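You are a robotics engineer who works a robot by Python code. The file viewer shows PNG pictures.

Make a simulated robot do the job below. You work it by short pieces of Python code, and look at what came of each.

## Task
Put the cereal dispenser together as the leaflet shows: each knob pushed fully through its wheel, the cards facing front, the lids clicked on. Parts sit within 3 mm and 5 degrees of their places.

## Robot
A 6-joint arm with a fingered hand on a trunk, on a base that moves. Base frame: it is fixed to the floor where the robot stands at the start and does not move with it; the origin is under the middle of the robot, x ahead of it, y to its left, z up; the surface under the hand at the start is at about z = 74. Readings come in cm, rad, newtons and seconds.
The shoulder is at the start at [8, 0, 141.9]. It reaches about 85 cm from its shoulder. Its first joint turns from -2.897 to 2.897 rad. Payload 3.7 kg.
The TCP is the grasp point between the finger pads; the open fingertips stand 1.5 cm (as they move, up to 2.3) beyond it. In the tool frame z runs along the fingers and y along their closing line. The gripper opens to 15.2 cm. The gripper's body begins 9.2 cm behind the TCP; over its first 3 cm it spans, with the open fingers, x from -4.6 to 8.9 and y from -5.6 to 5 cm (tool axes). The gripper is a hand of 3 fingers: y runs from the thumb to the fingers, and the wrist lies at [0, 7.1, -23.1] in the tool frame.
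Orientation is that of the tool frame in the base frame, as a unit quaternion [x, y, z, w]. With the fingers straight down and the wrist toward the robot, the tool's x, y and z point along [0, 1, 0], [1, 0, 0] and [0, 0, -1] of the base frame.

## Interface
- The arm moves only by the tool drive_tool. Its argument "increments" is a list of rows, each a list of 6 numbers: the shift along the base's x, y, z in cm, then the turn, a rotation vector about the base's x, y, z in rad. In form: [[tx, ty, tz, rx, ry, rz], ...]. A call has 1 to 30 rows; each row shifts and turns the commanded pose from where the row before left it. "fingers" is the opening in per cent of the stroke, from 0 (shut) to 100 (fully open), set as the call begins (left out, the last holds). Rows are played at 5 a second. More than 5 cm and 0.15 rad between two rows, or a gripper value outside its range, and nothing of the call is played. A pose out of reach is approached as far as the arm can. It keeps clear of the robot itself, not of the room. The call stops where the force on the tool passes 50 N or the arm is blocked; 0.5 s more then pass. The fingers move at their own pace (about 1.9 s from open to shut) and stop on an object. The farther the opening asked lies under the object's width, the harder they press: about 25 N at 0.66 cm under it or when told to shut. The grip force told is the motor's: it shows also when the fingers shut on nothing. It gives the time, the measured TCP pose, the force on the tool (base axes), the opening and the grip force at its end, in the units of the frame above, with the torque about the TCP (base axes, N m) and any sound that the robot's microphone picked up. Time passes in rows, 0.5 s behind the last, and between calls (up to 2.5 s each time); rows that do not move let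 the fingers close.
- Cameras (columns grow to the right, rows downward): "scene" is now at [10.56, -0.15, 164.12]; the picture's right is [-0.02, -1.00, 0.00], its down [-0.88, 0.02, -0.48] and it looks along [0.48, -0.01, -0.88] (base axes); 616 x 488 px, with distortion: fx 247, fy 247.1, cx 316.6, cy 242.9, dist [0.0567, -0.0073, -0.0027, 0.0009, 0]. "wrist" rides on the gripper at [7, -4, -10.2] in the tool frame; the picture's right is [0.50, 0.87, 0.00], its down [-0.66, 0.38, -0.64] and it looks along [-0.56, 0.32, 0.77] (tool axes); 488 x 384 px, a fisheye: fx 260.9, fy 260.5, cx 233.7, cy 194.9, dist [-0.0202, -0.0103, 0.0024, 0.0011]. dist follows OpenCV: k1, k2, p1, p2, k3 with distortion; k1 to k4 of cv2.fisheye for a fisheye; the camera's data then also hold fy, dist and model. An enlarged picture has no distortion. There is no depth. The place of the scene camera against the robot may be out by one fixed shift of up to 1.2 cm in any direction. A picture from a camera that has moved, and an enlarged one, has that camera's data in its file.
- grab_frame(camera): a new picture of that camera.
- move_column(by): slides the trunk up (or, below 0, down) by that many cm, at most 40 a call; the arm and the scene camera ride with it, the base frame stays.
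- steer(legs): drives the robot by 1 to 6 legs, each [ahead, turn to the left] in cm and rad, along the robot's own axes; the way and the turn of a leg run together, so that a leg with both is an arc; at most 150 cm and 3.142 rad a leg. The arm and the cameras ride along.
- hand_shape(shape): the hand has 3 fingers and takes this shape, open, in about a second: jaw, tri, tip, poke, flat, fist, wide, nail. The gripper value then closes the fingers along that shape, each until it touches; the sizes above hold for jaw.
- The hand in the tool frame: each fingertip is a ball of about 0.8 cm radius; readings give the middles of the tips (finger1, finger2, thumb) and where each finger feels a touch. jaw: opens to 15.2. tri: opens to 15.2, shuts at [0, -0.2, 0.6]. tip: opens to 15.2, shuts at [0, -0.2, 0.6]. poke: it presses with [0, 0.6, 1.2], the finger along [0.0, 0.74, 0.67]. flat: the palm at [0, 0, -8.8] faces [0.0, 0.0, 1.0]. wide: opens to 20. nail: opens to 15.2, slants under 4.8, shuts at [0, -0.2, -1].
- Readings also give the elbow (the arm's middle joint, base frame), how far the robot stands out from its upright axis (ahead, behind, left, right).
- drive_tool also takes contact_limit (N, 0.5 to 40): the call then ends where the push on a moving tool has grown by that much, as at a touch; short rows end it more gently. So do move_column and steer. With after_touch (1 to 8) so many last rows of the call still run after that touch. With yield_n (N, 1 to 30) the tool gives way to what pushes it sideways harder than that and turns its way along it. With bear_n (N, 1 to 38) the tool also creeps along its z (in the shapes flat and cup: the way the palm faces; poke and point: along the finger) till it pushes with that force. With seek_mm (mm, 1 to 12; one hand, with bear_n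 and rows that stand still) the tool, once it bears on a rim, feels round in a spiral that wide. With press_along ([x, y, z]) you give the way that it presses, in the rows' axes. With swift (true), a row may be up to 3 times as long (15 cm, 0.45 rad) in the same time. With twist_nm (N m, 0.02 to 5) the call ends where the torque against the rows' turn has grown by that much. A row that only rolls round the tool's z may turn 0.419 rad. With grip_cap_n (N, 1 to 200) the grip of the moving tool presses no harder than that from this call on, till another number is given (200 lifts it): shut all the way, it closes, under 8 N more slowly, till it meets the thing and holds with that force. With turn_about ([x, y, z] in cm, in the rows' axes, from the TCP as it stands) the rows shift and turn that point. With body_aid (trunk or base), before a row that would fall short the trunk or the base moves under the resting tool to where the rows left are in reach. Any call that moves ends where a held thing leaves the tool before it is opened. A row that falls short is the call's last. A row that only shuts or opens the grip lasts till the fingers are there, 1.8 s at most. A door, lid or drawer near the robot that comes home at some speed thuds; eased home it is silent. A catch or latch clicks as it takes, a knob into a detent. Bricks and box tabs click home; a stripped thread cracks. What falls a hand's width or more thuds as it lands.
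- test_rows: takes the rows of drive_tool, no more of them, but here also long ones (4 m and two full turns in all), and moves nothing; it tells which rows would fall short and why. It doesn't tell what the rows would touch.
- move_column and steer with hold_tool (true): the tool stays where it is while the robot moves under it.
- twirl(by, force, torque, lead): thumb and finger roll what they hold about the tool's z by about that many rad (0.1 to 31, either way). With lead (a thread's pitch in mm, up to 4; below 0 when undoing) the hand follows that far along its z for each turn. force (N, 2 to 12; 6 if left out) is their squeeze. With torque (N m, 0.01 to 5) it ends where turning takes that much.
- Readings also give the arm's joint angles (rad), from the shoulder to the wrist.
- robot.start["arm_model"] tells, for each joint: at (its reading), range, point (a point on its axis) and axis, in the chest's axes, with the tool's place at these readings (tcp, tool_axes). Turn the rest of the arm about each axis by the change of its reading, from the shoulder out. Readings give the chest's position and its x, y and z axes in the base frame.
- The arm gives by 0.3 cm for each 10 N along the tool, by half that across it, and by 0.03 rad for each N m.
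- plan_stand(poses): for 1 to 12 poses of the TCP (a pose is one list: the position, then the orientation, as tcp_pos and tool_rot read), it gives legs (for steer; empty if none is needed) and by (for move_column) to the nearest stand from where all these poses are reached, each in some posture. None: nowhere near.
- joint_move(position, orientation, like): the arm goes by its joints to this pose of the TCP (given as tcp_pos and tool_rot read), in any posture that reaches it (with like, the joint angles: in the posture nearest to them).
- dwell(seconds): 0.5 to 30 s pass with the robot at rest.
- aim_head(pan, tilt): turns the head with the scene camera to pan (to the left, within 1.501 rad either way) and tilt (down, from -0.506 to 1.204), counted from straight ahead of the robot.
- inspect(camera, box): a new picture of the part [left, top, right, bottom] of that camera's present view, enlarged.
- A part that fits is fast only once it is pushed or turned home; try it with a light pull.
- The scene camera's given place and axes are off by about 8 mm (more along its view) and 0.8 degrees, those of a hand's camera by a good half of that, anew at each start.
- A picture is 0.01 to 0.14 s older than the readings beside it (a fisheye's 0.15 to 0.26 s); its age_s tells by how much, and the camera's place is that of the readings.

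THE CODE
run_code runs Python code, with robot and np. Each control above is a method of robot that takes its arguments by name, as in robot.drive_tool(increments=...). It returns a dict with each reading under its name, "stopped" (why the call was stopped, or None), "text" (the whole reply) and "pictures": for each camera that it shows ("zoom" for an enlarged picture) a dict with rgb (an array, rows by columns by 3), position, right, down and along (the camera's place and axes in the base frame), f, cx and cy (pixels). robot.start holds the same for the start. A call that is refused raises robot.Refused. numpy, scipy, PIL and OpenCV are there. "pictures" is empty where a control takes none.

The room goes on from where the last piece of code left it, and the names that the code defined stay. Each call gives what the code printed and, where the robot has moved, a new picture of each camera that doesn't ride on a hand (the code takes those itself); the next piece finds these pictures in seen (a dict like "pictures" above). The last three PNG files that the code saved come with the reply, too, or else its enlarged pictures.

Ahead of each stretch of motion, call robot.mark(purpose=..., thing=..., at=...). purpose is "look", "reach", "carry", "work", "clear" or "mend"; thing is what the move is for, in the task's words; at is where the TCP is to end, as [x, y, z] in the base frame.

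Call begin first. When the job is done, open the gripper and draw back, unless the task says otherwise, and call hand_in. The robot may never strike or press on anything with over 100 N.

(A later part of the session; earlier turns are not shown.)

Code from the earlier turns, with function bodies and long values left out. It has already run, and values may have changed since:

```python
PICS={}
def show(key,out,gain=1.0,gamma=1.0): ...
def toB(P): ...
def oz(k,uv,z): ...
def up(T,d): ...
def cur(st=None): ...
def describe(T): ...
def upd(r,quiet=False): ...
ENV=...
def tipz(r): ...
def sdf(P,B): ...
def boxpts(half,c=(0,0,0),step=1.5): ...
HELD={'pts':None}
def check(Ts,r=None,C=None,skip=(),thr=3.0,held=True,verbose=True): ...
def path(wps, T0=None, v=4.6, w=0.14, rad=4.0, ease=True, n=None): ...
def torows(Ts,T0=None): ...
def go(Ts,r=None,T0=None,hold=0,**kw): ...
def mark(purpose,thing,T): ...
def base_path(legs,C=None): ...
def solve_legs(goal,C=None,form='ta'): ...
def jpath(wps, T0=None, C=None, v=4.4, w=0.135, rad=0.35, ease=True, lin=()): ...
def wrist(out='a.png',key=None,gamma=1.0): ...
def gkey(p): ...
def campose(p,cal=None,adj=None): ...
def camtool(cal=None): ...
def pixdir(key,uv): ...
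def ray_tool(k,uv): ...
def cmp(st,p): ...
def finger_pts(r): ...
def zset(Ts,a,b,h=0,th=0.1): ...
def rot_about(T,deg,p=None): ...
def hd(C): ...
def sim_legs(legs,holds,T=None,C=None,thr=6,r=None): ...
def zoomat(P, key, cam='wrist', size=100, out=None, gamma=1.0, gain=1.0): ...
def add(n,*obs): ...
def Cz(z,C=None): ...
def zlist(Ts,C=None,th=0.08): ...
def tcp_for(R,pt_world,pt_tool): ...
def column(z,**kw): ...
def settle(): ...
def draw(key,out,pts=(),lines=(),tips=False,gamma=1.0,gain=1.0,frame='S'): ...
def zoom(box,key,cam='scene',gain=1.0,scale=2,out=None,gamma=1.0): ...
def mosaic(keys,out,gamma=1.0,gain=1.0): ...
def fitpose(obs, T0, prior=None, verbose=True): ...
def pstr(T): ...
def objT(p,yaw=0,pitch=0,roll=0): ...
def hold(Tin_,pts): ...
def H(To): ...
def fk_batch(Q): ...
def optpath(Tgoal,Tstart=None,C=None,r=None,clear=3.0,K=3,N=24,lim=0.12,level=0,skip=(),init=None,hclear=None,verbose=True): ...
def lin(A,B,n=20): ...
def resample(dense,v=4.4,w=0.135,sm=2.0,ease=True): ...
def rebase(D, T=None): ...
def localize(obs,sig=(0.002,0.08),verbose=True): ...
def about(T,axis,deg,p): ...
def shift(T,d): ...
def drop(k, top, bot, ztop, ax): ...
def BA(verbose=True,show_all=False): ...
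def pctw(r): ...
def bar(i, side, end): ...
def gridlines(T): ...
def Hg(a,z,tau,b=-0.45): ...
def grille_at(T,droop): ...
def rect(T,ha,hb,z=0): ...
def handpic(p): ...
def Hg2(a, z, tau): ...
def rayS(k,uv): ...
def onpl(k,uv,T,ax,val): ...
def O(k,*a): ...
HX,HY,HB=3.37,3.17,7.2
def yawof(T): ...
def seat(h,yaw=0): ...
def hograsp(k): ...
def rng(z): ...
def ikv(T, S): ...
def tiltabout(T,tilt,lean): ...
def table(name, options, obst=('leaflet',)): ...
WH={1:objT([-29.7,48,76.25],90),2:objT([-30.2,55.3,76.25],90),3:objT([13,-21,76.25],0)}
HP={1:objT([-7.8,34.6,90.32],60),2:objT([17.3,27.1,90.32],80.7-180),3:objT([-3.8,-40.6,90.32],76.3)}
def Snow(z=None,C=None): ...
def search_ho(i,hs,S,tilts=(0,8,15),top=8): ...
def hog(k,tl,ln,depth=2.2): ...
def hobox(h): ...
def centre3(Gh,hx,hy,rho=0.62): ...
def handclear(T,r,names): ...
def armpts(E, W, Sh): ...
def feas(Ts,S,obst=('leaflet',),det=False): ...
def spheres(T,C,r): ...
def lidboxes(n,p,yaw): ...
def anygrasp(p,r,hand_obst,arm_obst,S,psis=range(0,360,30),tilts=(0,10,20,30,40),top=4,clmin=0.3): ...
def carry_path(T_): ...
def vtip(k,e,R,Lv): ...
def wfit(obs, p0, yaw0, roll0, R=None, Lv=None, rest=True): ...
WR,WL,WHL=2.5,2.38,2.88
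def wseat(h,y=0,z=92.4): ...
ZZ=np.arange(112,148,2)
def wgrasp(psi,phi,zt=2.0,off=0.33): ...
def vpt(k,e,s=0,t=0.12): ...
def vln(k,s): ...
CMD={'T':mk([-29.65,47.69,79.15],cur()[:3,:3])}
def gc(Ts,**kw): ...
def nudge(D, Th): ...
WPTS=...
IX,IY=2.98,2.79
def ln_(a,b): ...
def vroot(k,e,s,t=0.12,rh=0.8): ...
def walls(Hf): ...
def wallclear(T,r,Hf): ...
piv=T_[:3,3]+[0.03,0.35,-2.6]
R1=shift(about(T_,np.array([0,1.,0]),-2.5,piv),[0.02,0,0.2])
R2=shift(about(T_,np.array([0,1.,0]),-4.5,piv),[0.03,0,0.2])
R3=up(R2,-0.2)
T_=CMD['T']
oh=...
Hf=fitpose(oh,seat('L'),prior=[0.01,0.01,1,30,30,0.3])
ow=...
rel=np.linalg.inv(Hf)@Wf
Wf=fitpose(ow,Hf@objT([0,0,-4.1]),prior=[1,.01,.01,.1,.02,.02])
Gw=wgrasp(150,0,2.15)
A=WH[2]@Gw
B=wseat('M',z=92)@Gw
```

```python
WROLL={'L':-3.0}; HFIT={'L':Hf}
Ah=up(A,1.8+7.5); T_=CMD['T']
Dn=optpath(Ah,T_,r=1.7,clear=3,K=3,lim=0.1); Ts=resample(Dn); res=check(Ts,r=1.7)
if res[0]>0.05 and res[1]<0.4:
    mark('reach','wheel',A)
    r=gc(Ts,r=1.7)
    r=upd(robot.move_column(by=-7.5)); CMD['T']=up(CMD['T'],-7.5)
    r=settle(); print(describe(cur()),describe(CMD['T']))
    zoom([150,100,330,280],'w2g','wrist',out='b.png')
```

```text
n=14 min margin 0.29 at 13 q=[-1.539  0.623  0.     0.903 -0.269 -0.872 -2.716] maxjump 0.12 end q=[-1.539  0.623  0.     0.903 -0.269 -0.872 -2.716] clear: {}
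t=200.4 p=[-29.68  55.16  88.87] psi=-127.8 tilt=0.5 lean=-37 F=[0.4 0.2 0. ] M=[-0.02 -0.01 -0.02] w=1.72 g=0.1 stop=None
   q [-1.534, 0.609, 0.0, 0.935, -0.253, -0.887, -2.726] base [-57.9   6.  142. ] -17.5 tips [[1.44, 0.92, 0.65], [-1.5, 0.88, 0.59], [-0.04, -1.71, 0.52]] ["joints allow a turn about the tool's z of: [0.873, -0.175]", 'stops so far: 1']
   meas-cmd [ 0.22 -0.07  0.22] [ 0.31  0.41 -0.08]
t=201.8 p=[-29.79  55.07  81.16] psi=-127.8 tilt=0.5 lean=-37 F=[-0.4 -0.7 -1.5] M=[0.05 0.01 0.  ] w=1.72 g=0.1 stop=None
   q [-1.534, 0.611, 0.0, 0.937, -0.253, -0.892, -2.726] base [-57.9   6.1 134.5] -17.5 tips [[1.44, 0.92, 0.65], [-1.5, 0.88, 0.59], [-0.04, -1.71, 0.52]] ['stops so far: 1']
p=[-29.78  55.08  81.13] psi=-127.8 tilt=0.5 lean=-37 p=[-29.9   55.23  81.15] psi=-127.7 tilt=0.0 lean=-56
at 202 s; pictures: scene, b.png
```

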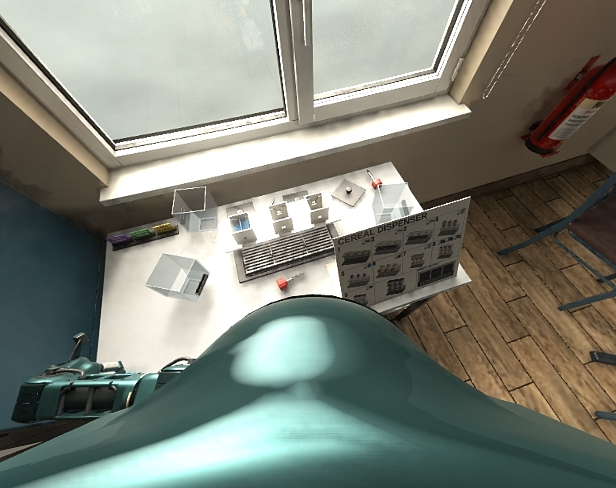

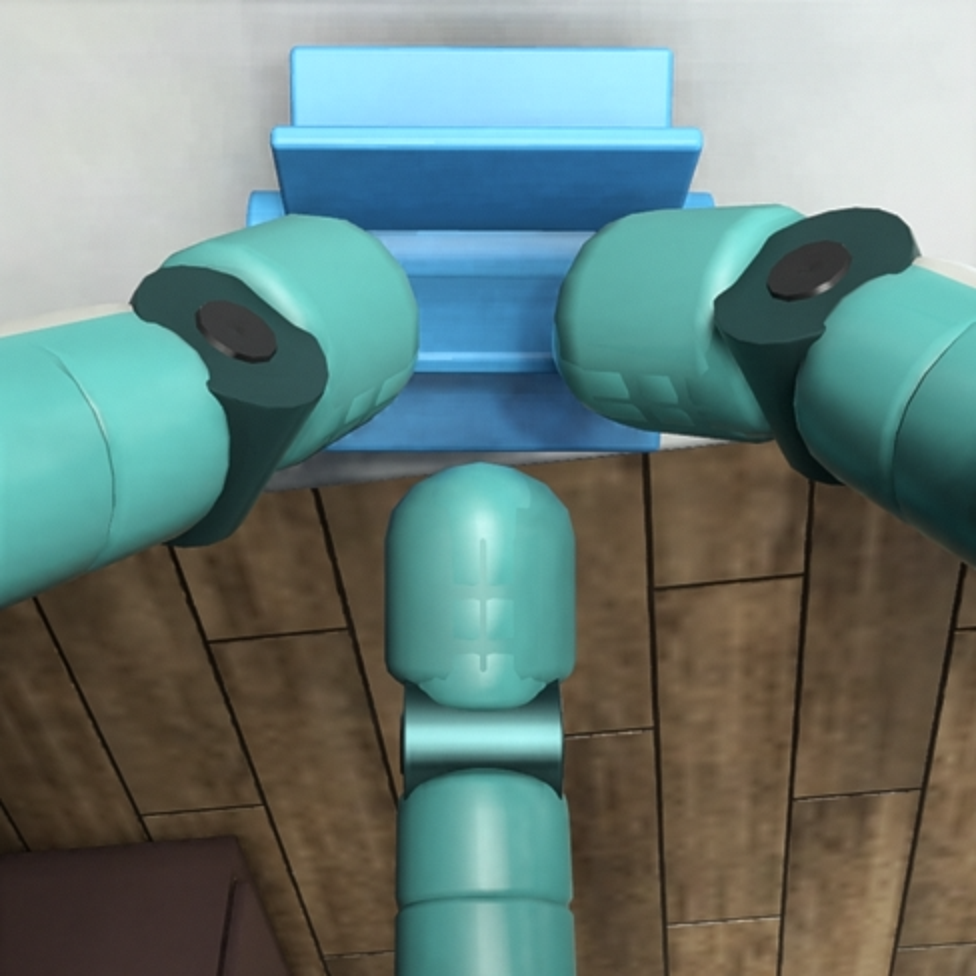

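```python
obs=O('w2g',((271,138),vpt(-1,1)),((703,139),vpt(-1,-1)),((500,127),vln(-1,-1)),((500,149),vln(-1,1)),((290,47),vpt(-2,1,1)),((673,49),vpt(-2,-1,1)),((480,352),vln(0,-1)),((480,373),vln(0,1)),((340,451),vln(1,-1)),((660,450),vpt(1,-1,-1)))
Wf=fitpose(obs,WH[2],prior=[0.005,0.005,1,30,30,30]); Th=handpic(PICS['w2g']); print(describe(Th),(np.linalg.inv(Wf)@Th)[:3,3])
Gw=wgrasp(150,0,2.15,0.34); D_=objT(Wf[:3,3],yawof(Wf))@Gw
N_=nudge(D_,Th); err=(cur()[:3,3]+Th[:3,3])/2-CMD['T'][:3,3]; print(err); N_=shift(N_,0.7*err)
print(describe(N_))
r=gc([up(N_,1.4),up(N_,0.8),up(N_,0.3),N_],hold=2)
zoom([150,100,330,280],'w2h','wrist',out='b.png')
```

```text
fit p=[-30.48  55.07  76.73] yaw=82.01 pitch=-0.05 roll=-0.05 res [1.7, 1.4, 0.9, 2.7, 1.8, 1.3, 3.9, 0.5, 2.0, 0.6] sd deg [0.25 0.23 0.24] cm [0.02 0.01 0.04]
p=[-29.96  55.07  81.24] psi=-127.8 tilt=0.8 lean=-20 [ 0.081 -0.514  4.505]
[ 0.027 -0.158  0.034]
p=[-30.06  55.07  79.42] psi=-127.9 tilt=0.8 lean=160
t=203.6 p=[-29.89  54.95  79.52] psi=-127.8 tilt=0.3 lean=170 F=[-0.5 -0.1  0. ] M=[-0.04 -0.02 -0.02] w=1.72 g=0.0 stop=None
   q [-1.543, 0.62, 0.0, 0.85, -0.291, -0.819, -2.688] base [-57.9   6.1 134.5] -17.5 tips [[1.44, 0.92, 0.65], [-1.5, 0.88, 0.59], [-0.04, -1.71, 0.52]] ['mean force: [0.34, -0.27, -0.3]', "joints allow a turn about the tool's z of: [0.698, -0.175]", 'stops so far: 1']
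   meas-cmd [ 0.17 -0.12  0.1 ] [0.15 0.26 0.13]
at 204 s; pictures: scene, b.png
```

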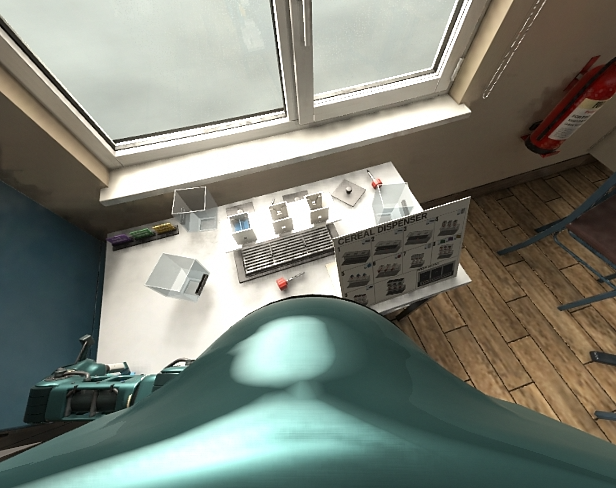

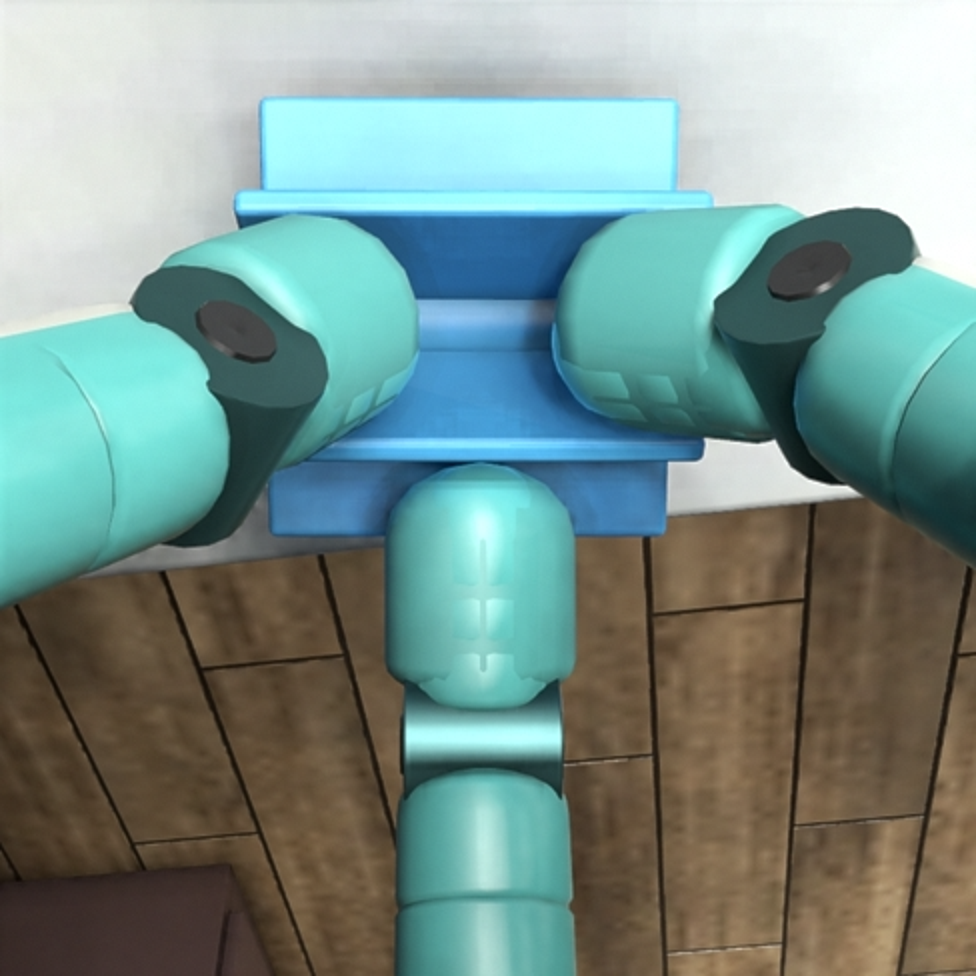

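```python
obs=O('w2h',((234,203),vpt(-1,1)),((714,204),vpt(-1,-1)),((500,191),vln(-1,-1)),((500,216),vln(-1,1)),((259,98),vpt(-2,1,1)),((679,99),vpt(-2,-1,1)),((480,438),vln(0,-1)),((480,461),vln(0,1)),((704,449),vpt(0,-1)),((270,534),vpt(1,1,-1)),((667,535),vpt(1,-1,-1)))
Wf=fitpose(obs,WH[2]); Th=handpic(PICS['w2h']); rel=np.linalg.inv(Wf)@Th; print(rel[:3,3])
r=gc([CMD['T']]*4,fingers=0)
hold(np.linalg.inv(rel),WPTS); del ENV['w2']
B=H(wseat('M',z=97.4)); T_=CMD['T']
Dn=lin(T_,up(T_,4))+optpath(up(B,1.5),up(T_,4),r=1.0,clear=2.5,K=4,lim=0.1,level=1)[1:]+lin(up(B,1.5),B)[1:]
Ts=resample(Dn,v=4); res=check(Ts,r=1.0)
if res[0]>0.05 and res[1]<0.4 and r['grasp_force']>9 and r['width']>0.05:
    mark('carry','wheel',up(B,-5))
    r=gc(Ts,hold=2)
    zoom([140,70,340,270],'w2p','wrist',out='b.png')
else: zoom([150,100,330,280],'w2i','wrist',out='b.png')
```

```text
fit p=[-30.38  55.02  76.77] yaw=81.99 pitch=-0.05 roll=-0.30 res [1.3, 2.1, 0.6, 3.7, 1.6, 1.2, 4.4, 0.1, 2.4, 0.8, 2.7] sd deg [0.4  0.34 0.26] cm [0.02 0.01 0.03]
[-0.091 -0.39   2.743]
t=205.0 p=[-29.89  54.92  79.48] psi=-127.8 tilt=0.3 lean=170 F=[ 0.  -0.1  0.3] M=[ 0.02 -0.    0.03] w=0.34 g=12.1 stop=None
   q [-1.543, 0.618, 0.0, 0.852, -0.291, -0.819, -2.688] base [-57.9   6.1 134.5] -17.5 tips [[0.58, 0.33, 0.53], [-1.1, 0.58, 0.61], [-0.05, -0.7, 0.47]] ['mean force: [0.03, 0.01, 0.38]', 'touch: [[0.2, 0.14, 0.5], [-0.49, 0.27, 0.48], -]', "joints allow a turn about the tool's z of: [0.698, -0.175]", 'stops so far: 1']
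   meas-cmd [ 0.17 -0.15  0.06] [0.15 0.26 0.13]
n=22 min margin 0.07 at 7 q=[-1.128  1.091  0.     0.532 -0.17  -1.282 -2.778] maxjump 0.16 end q=[-0.283  0.595  0.     1.714 -0.314 -1.672 -2.774] clear: {'table*': (2.4, 'held', 0), 'h1*': (2.23, 'held', 8), 'HL*': (2.5, 'held', 16), 'HM*': (0.6, 'held', 21)}
t=209.9 p=[-0.35 -1.01 99.99] psi=150.1 tilt=0.6 lean=-105 F=[-0.5  0.  -0.5] M=[0.02 0.02 0.  ] w=0.32 g=12.3 stop=None
   q [-0.274, 0.593, 0.0, 1.717, -0.3, -1.669, -2.777] base [-57.9   6.1 134.5] -17.5 tips [[0.58, 0.33, 0.53], [-0.96, 0.58, 0.58], [-0.05, -0.7, 0.47]] ['mean force: [-0.21, -0.41, -0.77]', 'touch: [-, [-0.46, 0.3, 0.5], -]', "joints allow a turn about the tool's z of: [0.873, -0.175]", 'stops so far: 1']
   meas-cmd [ 0.07 -0.29 -0.15] [ 0.4  -0.23  0.17]
at 210 s; pictures: scene, b.png
```

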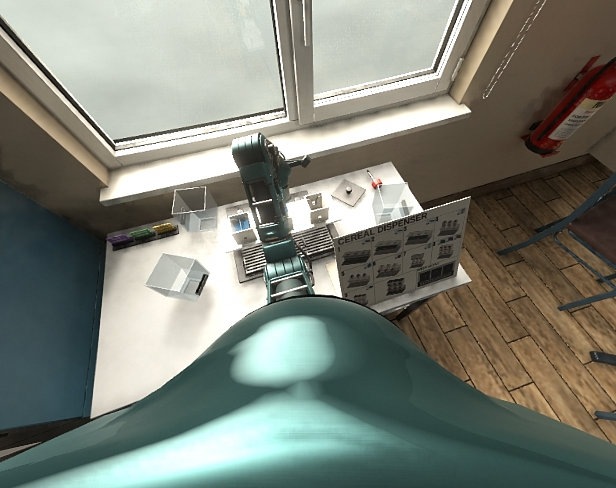

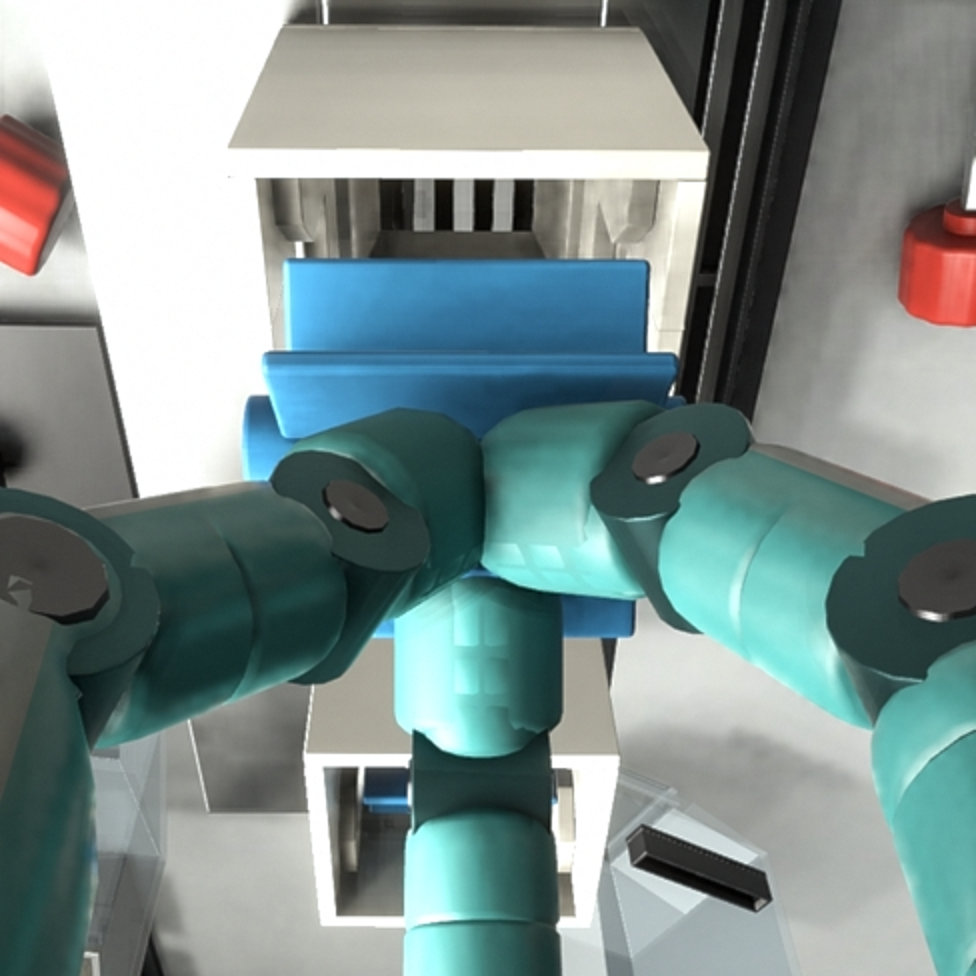

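```python
oh=O('w2p',((229,148),[HX,-HY,0]),((709,151),[-HX,-HY,0]),((256,178),[IX,-IY,0]),((706,180),[-HX,-IY,0]),((272,345),ln_([IX,-2,0],[IX,2,0])),((681,380),ln_([-HX,-2,0],[-HX,2,0])),((284,26),[HX,-HY,-HB]),((640,28),[-HX,-HY,-HB]))
Hf=fitpose(oh,seat('M'),prior=[0.006,0.006,1,30,30,0.15])
ow=O('w2p',((262,360),vpt(-1,1)),((677,362),vpt(-1,-1)),((470,352),vln(-1,-1)),((470,372),vln(-1,1)),((284,259),vpt(-2,1,1)),((649,261),vpt(-2,-1,1)),((480,576),vln(0,1)),((634,636),vpt(1,-1,-1)),((380,637),vln(1,-1)))
Th=handpic(PICS['w2p']); Wf=fitpose(ow,Th@HELD['T']); print(pstr(Th@HELD['T'])); print('wheel in housing',pstr(np.linalg.inv(Hf)@Wf),describe(Th))
hold(np.linalg.inv(Th)@Wf,WPTS); rl=np.degrees(np.arctan2(Wf[2,1],Wf[2,2]))
D_=H(objT(Hf[:3,3],yawof(Hf))@objT([0,0,1.3],0,0,rl*0.5)); N_=nudge(D_,Th)
err=(cur()[:3,3]+Th[:3,3])/2-CMD['T'][:3,3]; print(err); N_=shift(N_,0.4*err); print(describe(N_))
r=gc([up(N_,1.2),up(N_,0.5),N_],hold=2)
zoom([140,70,340,270],'w2q','wrist',out='b.png')
```

```text
fit p=[-0.45 -0.66 94.5 ] yaw=-0.09 pitch=0.01 roll=0.24 res [3.2, 2.0, 1.4, 0.9, 3.4, 5.0, 0.2, 0.7] sd deg [0.18 0.2  0.2 ] cm [0.01 0.02 0.05]
fit p=[-0.4  -0.78 97.48] yaw=-0.14 pitch=0.02 roll=-2.48 res [0.6, 1.1, 1.1, 2.5, 2.0, 1.6, 6.0, 1.5, 2.8] sd deg [0.39 0.56 0.36] cm [0.01 0.03 0.04]
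p=[-0.45 -0.7  97.39] yaw=-0.04 pitch=-0.15 roll=0.54
wheel in housing p=[ 0.05 -0.11  2.98] yaw=-0.05 pitch=0.01 roll=-2.72 p=[ -0.54  -1.12 100.13] psi=150.1 tilt=0.9 lean=-96
[-0.025 -0.341 -0.084]
p=[-0.48 -0.8  98.42] psi=150.0 tilt=1.6 lean=-87
t=211.2 p=[-0.52 -1.05 98.52] psi=150.1 tilt=1.7 lean=-88 F=[-0.5  1.  -0.1] M=[ 0.03 -0.01  0.02] w=0.32 g=12.3 stop=None
   q [-0.262, 0.569, 0.0, 1.698, -0.278, -1.632, -2.761] base [-57.9   6.1 134.5] -17.5 tips [[0.58, 0.33, 0.53], [-0.96, 0.6, 0.59], [-0.05, -0.7, 0.47]] ['mean force: [-0.01, -0.18, -0.3]', 'touch: [-, [-0.53, 0.32, 0.54], -]', "joints allow a turn about the tool's z of: [1.047, -0.175]", 'stops so far: 1']
   meas-cmd [-0.03 -0.25  0.1 ] [ 0.33 -0.02  0.12]
at 211 s; pictures: scene, b.png
```

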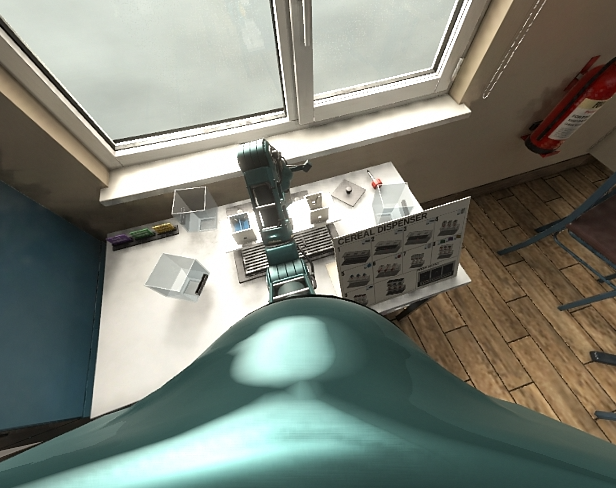

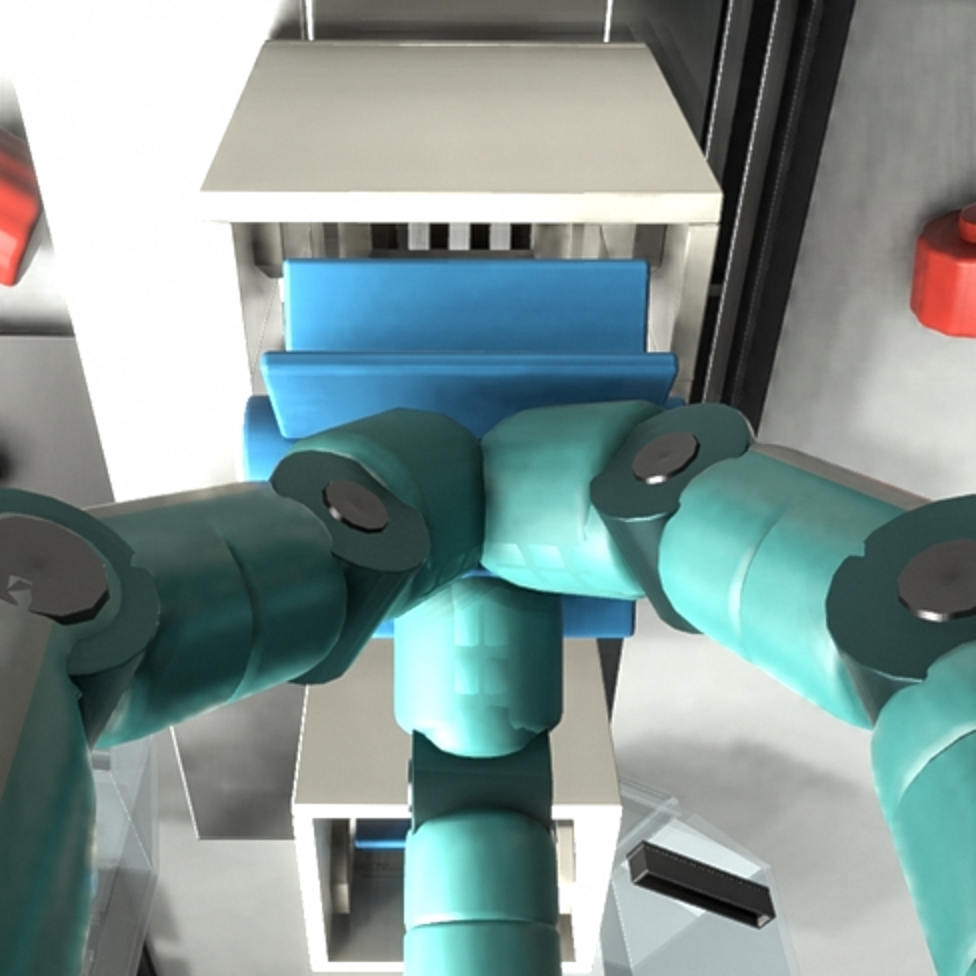

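```python
oh=O('w2q',((202,190),[HX,-HY,0]),((722,193),[-HX,-HY,0]),((231,222),[IX,-IY,0]),((688,224),[-IX,-IY,0]),((719,223),[-HX,-IY,0]),((251,392),ln_([IX,-2,0],[IX,2,0])),((690,395),ln_([-HX,-2,0],[-HX,2,0])),((266,41),[HX,-HY,-HB]),((646,44),[-HX,-HY,-HB]))
Hf=fitpose(oh,seat('M'),prior=[0.01,0.01,1,30,30,0.3])
Th=handpic(PICS['w2q']); Wf=Th@HELD['T']; rel=np.linalg.inv(Hf)@Wf; print('wheel in housing',pstr(rel),(np.linalg.inv(Hf)@Th)[:3,3])
N_=shift(CMD['T'],[-rel[0,3]-0.03,-rel[1,3],0]); dz=(np.linalg.inv(Hf)@Th)[2,3]-0.3
r=gc([up(N_,-d) for d in np.r_[0.25,0.6,np.linspace(1.05,dz,7)]],contact_limit=2.5,hold=2)
zoom([140,70,340,270],'w2r','wrist',out='b.png',gamma=0.8)
```

```text
fit p=[-0.21 -0.63 94.33] yaw=-0.29 pitch=0.06 roll=0.36 res [3.9, 1.8, 2.0, 0.9, 0.9, 3.0, 1.1, 0.1, 0.4] sd deg [0.19 0.21 0.2 ] cm [0.01 0.02 0.05]
wheel in housing p=[-0.08 -0.16  1.47] yaw=0.11 pitch=0.08 roll=-1.77 [-0.217 -0.535  4.111]
t=213.6 p=[-0.35 -0.8  94.6 ] psi=150.1 tilt=1.7 lean=-85 F=[-0.8  0.7 -0.8] M=[ 0.01 -0.02  0.03] w=0.32 g=12.8 stop=None
   q [-0.269, 0.517, 0.0, 1.63, -0.281, -1.52, -2.724] base [-57.9   6.1 134.5] -17.5 tips [[0.58, 0.33, 0.53], [-0.96, 0.6, 0.59], [-0.05, -0.7, 0.47]] ['mean force: [0.01, 0.44, -0.93]', 'touch: [-, [-0.48, 0.32, 0.47], -]', "joints allow a turn about the tool's z of: [1.222, -0.175]", 'stops so far: 1']
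   meas-cmd [ 0.08 -0.16 -0.01] [0.26 0.07 0.12]
at 214 s; pictures: scene, b.png
```

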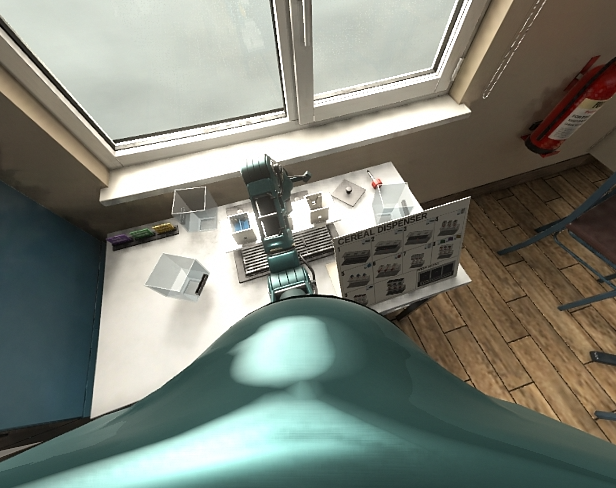

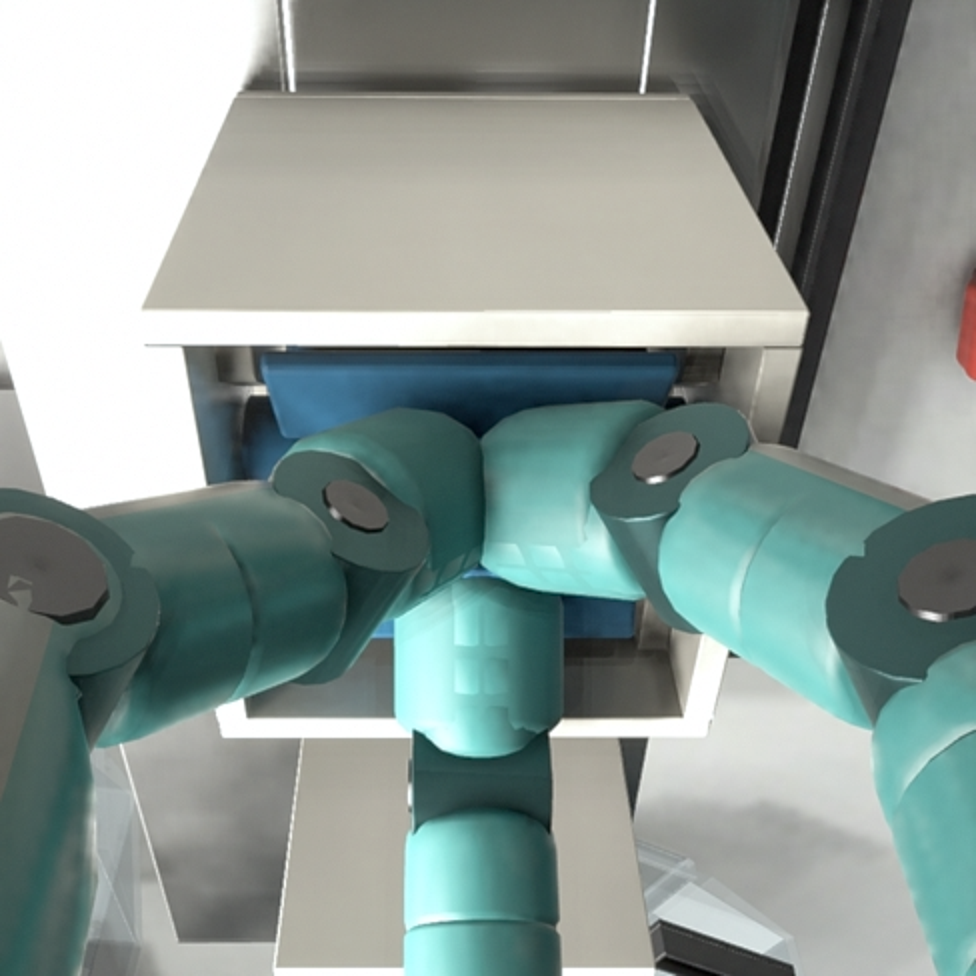

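```python
oh=O('w2r',((143,310),[HX,-HY,0]),((808,310),[-HX,-HY,0]),((182,346),[IX,-IY,0]),((803,347),[-HX,-IY,0]),((221,736),[HX,HY,0]),((707,737),[-HX,HY,0]),((247,717),[IX,IY,0]),((683,717),[-IX,IY,0]),((237,93),[HX,-HY,-HB]),((690,96),[-HX,-HY,-HB]))
Hf=fitpose(oh,seat('M')); Th=handpic(PICS['w2r']); rel=np.linalg.inv(Hf)@Th@HELD['T']; hz=(np.linalg.inv(Hf)@Th)[:3,3]; print('wheel in housing',pstr(rel),hz)
dz=float(np.clip(hz[2]-0.0,0,0.4)); T_=shift(CMD['T'],[-0.8*rel[0,3],-0.8*rel[1,3],0])
r=gc([up(T_,-dz/2),up(T_,-dz)],contact_limit=2.5)
T_=CMD['T']; HELD['pts']=None
mark('clear','wheel',up(T_,5.4))
r=gc([T_,T_,up(T_,1),up(T_,3),up(T_,4.8),up(T_,5.6)],r=1.25,hold=2)
zoom([160,50,320,210],'w2y','wrist',out='b.png',gamma=0.8)
p=wrist('a.png')
```

```text
fit p=[-0.37 -0.43 94.41] yaw=-0.21 pitch=0.15 roll=0.36 res [3.0, 2.3, 3.5, 2.4, 2.1, 0.3, 1.5, 1.1, 1.8, 2.1] sd deg [0.15 0.18 0.14] cm [0.01 0.01 0.02]
wheel in housing p=[ 0.01  0.07 -2.37] yaw=0.12 pitch=0.21 roll=-1.70 [-0.124 -0.305  0.276]
t=214.4 p=[-0.42 -0.79 94.47] psi=150.1 tilt=1.8 lean=-91 F=[-0.5 -0.5 -0.3] M=[ 0.01 -0.01  0.02] w=0.32 g=12.1 stop=None
   q [-0.267, 0.513, 0.0, 1.627, -0.279, -1.511, -2.723] base [-57.9   6.1 134.5] -17.5 tips [[0.58, 0.33, 0.53], [-0.96, 0.6, 0.59], [-0.05, -0.7, 0.47]] ['touch: [-, [-0.58, 0.31, 0.52], -]', "joints allow a turn about the tool's z of: [1.222, -0.175]", 'stops so far: 1']
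   meas-cmd [ 0.02 -0.09  0.14] [ 0.4  -0.11  0.12]
t=216.6 p=[-0.38 -0.9  99.98] psi=150.1 tilt=1.8 lean=-91 F=[ 0.3 -0.2  0.1] M=[-0.   -0.02  0.  ] w=0.89 g=0.1 stop=None
   q [-0.265, 0.595, 0.0, 1.716, -0.281, -1.674, -2.772] base [-57.9   6.1 134.5] -17.5 tips [[1.15, 0.72, 0.59], [-1.08, 0.55, 0.61], [0.03, -1.28, 0.64]] ['mean force: [-0.03, -0.29, 0.31]', "joints allow a turn about the tool's z of: [0.873, -0.175]", 'stops so far: 1']
   meas-cmd [ 0.06 -0.21  0.05] [ 0.4  -0.11  0.12]
at 217 s; pictures: scene, b.png, a.png
```

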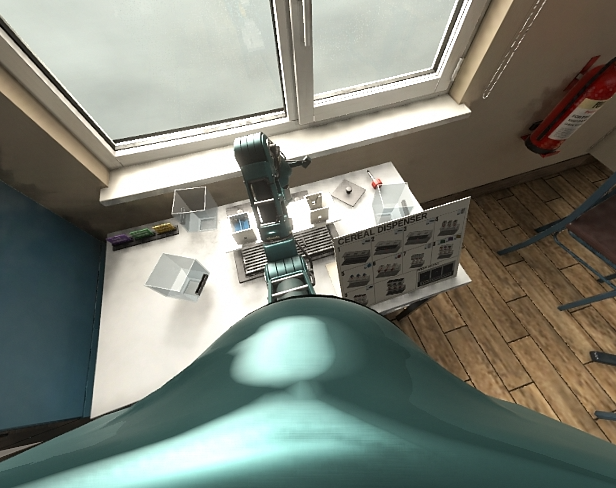

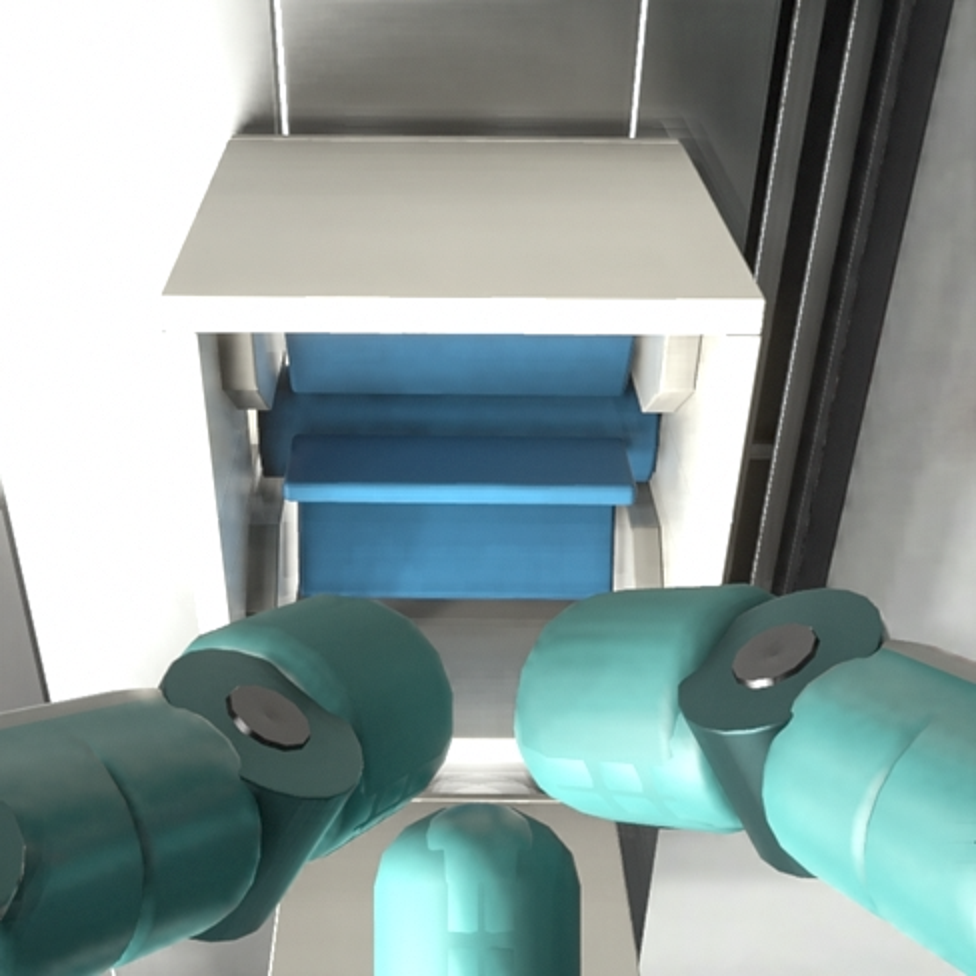

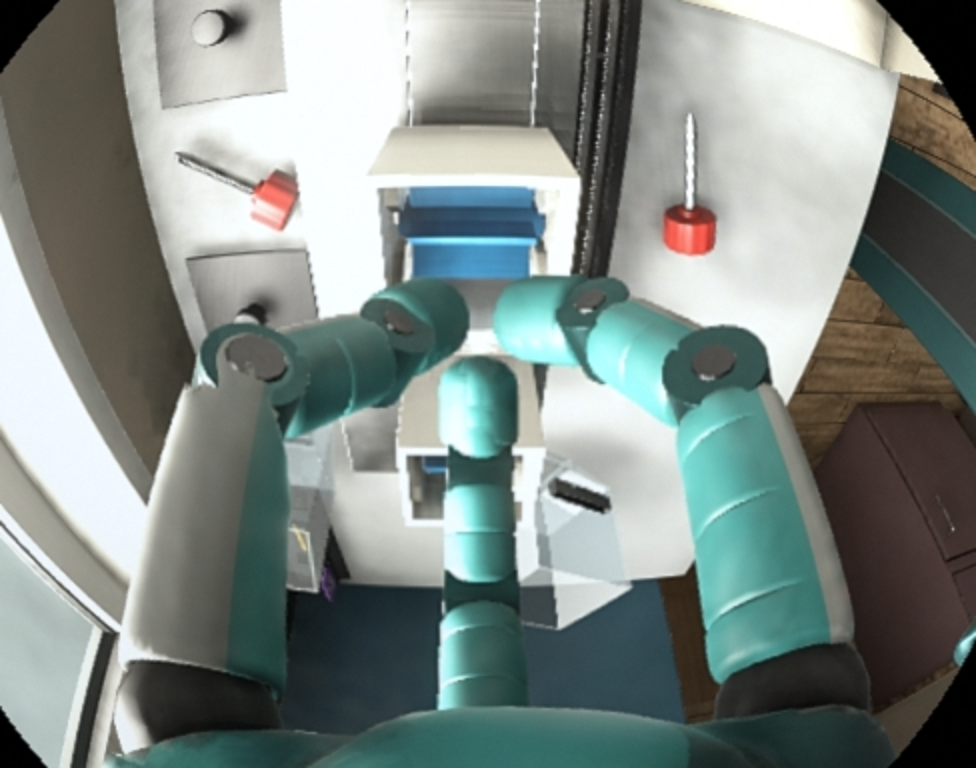

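```python
oh=O('w2y',((163,294),[HX,-HY,0]),((765,299),[-HX,-HY,0]),((197,332),[IX,-IY,0]),((761,335),[-HX,-IY,0]),((232,136),[HX,-HY,-HB]),((677,140),[-HX,-HY,-HB]),((480,738),ln_([-2,IY,0],[2,IY,0])),((480,762),ln_([-2,HY,0],[2,HY,0])),((228,620),ln_([IX,-2,0],[IX,2,0])),((728,580),ln_([-HX,-2,0],[-HX,2,0])))
Hf=fitpose(oh,seat('M'),prior=[0.01,0.01,1,30,30,0.3])
ow=O('w2y',((284,491),vpt(0,1)),((637,495),vpt(0,-1)),((480,484),vln(0,-1)),((480,503),vln(0,1)),((296,435),vroot(0,1,-1)),((625,439),vroot(0,-1,-1)),((295,392),vroot(-1,1,1)),((626,396),vroot(-1,-1,1)),((480,599),vln(1,-1)))
Wf=fitpose(ow,Hf@objT([0,0,-4])); print(pstr(np.linalg.inv(Hf)@Wf))
Wf=fitpose(ow,Hf@objT([0,0,-4.1]),prior=[1,.01,.01,.1,.02,.02]); print(pstr(np.linalg.inv(Hf)@Wf))
HFIT['M']=Hf
zoom([80,55,160,135],'k2C','wrist',out='a.png',gamma=1.0)
zoom([305,50,385,135],'k1C','wrist',out='b.png',gamma=1.0)
zoom([65,0,155,65],'l2C','wrist',out='c.png',gamma=1.0)
```

```text
fit p=[-0.22 -0.65 94.4 ] yaw=-0.31 pitch=-0.12 roll=0.35 res [3.4, 2.3, 2.4, 1.1, 0.7, 1.3, 1.8, 0.2, 2.8, 5.6] sd deg [0.16 0.19 0.16] cm [0.01 0.02 0.04]
fit p=[-0.28 -0.64 90.29] yaw=-0.39 pitch=0.68 roll=2.82 res [0.1, 0.1, 0.6, 1.2, 1.2, 0.8, 0.7, 1.1, 2.1] sd deg [0.61 0.8  0.45] cm [0.02 0.04 0.08]
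p=[-0.07 -0.01 -4.11] yaw=-0.08 pitch=0.80 roll=2.47
fit p=[-0.27 -0.63 90.3 ] yaw=-0.55 pitch=0.21 roll=2.98 res [0.6, 0.7, 0.5, 1.3, 1.7, 0.8, 1.2, 0.9, 1.8] sd deg [0.5  0.44 0.3 ] cm [0.01 0.01 0.02]
p=[-0.06 -0.01 -4.1 ] yaw=-0.24 pitch=0.33 roll=2.63
at 217 s; pictures: a.png, b.png, c.png
```

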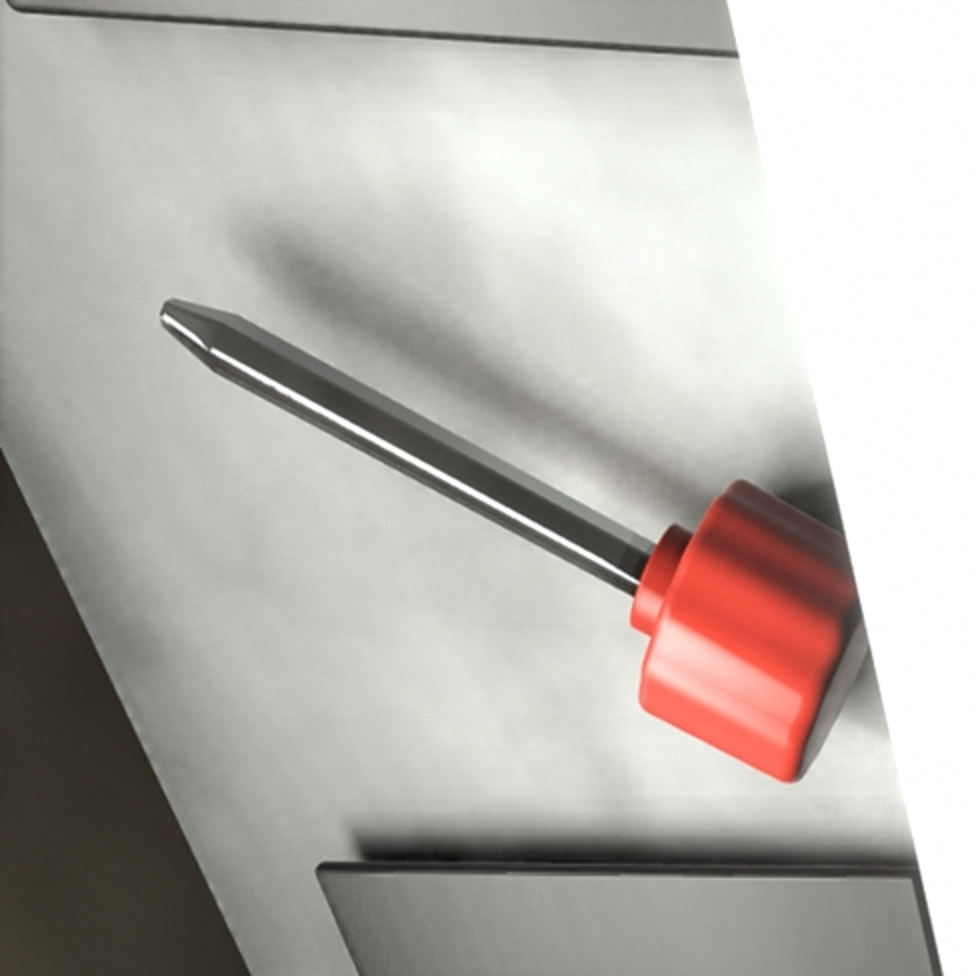

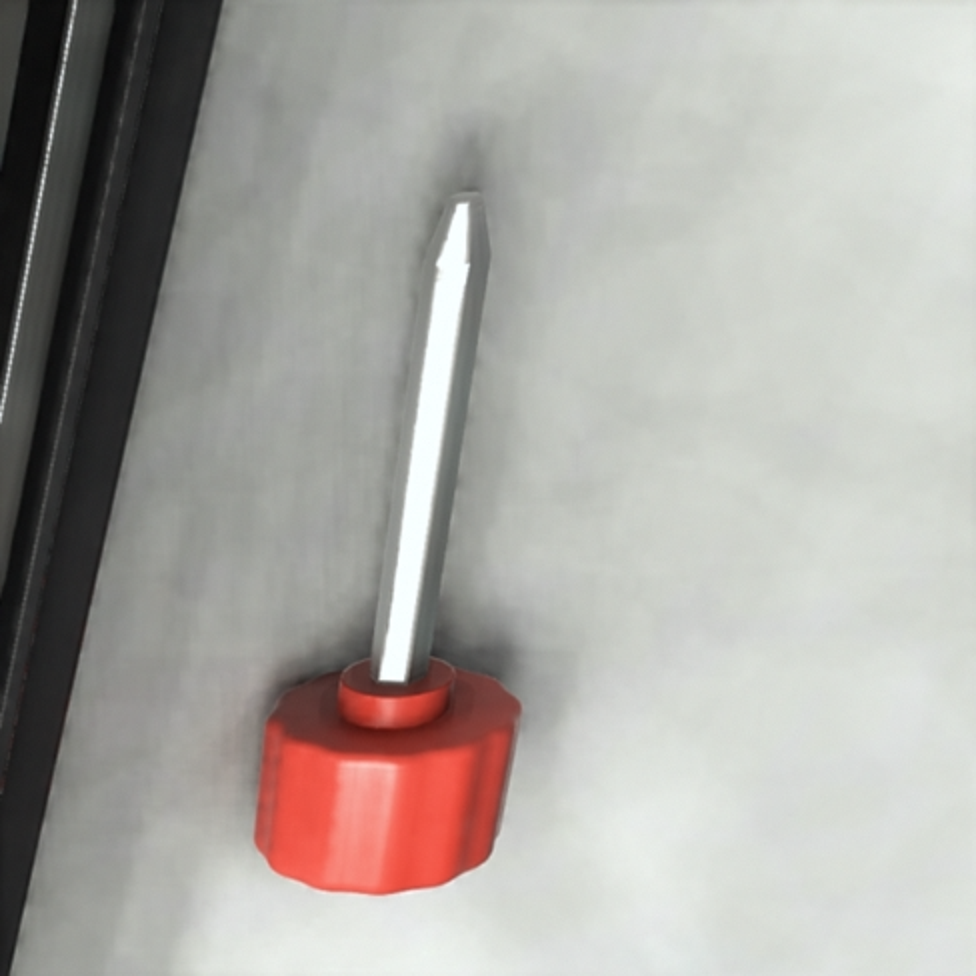

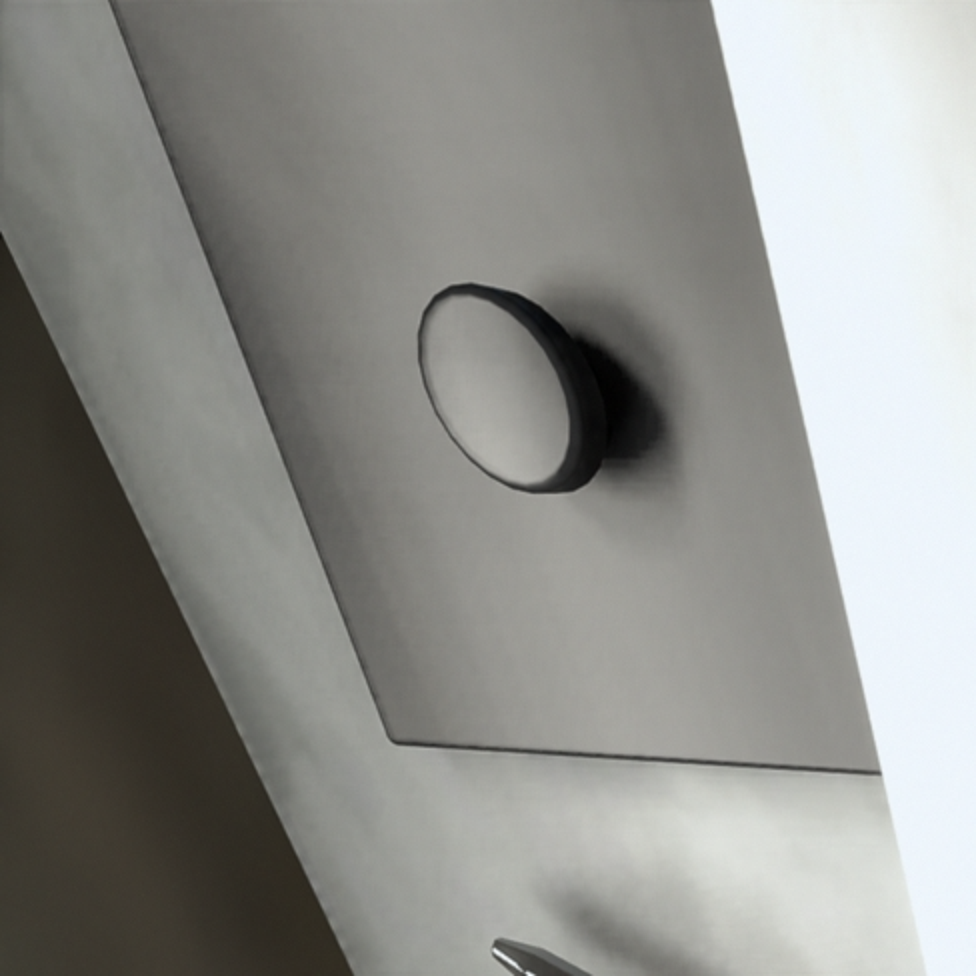

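```python
WROLL['M']=2.6
HH=5.22
print([oz('h2A',uv,90.32).round(2) for uv in[(303,465),(653,290),(878,752),(619,827)]])
# hopper frame: holder on -x. h2: holder normal 80.7 -> yaw -99.3 ; +y = -9.3deg (toward +a)
obs=O('h2A',((303,465),[HH,HH,0]),((653,290),[HH,-HH,0]),((878,752),[-HH,-HH,0]),((619,827),[-HH,HH,0]))
F=fitpose(obs,HP[2],prior=[0.003,0.003,1,30,30,0.05])
print('wall bottom',onpl('h2A',(787,235),F,0,HH),onpl('h2A',(787,235),F,1,-HH),onpl('h2A',(925,612),F,0,-HH),onpl('h2A',(925,612),F,1,-HH))
print('spout bottom',[onpl('h2A',uv,F,2,74.08-F[2,3]) for uv in[(668,405),(785,355),(857,533),(757,572)]])
print('holder',[onpl('h2A',uv,F,0,-HH) for uv in[(727,715),(868,671),(735,697),(876,652)]])
show('h2A','a.png',gamma=0.8)
zoomat([-7.8,34.6,82],'h1S','scene',size=62,out='b.png',gamma=1.2)
zoomat([17.2,27,82],'h2S','scene',size=55,out='c.png',gamma=0.9)
```

```text
[array([21.51, 21.01, 90.32]), array([11.15, 22.76, 90.32]), array([12.91, 33.04, 90.32]), array([23.27, 31.38, 90.32])]
fit p=[17.18 27.04 90.34] yaw=-99.58 pitch=0.00 roll=0.05 res [1.1, 1.0, 0.6, 1.7] sd deg [0.17 0.16 0.18] cm [0.04 0.02 0.04]
wall bottom [  5.22  -5.1  -12.16] [  5.21  -5.22 -11.7 ] [ -5.22  -5.36 -10.94] [ -5.37  -5.22 -11.43]
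spout bottom [array([  2.76,   3.13, -16.26]), array([  2.7 ,  -2.24, -16.26]), array([ -3.12,  -2.22, -16.26]), array([ -3.2 ,   3.06, -16.26])]
holder [array([-5.22,  2.93, -6.76]), array([-5.22, -3.53, -6.75]), array([-5.22,  3.08, -8.37]), array([-5.22, -3.57, -8.36])]
at 217 s; pictures: a.png, b.png, c.png
```

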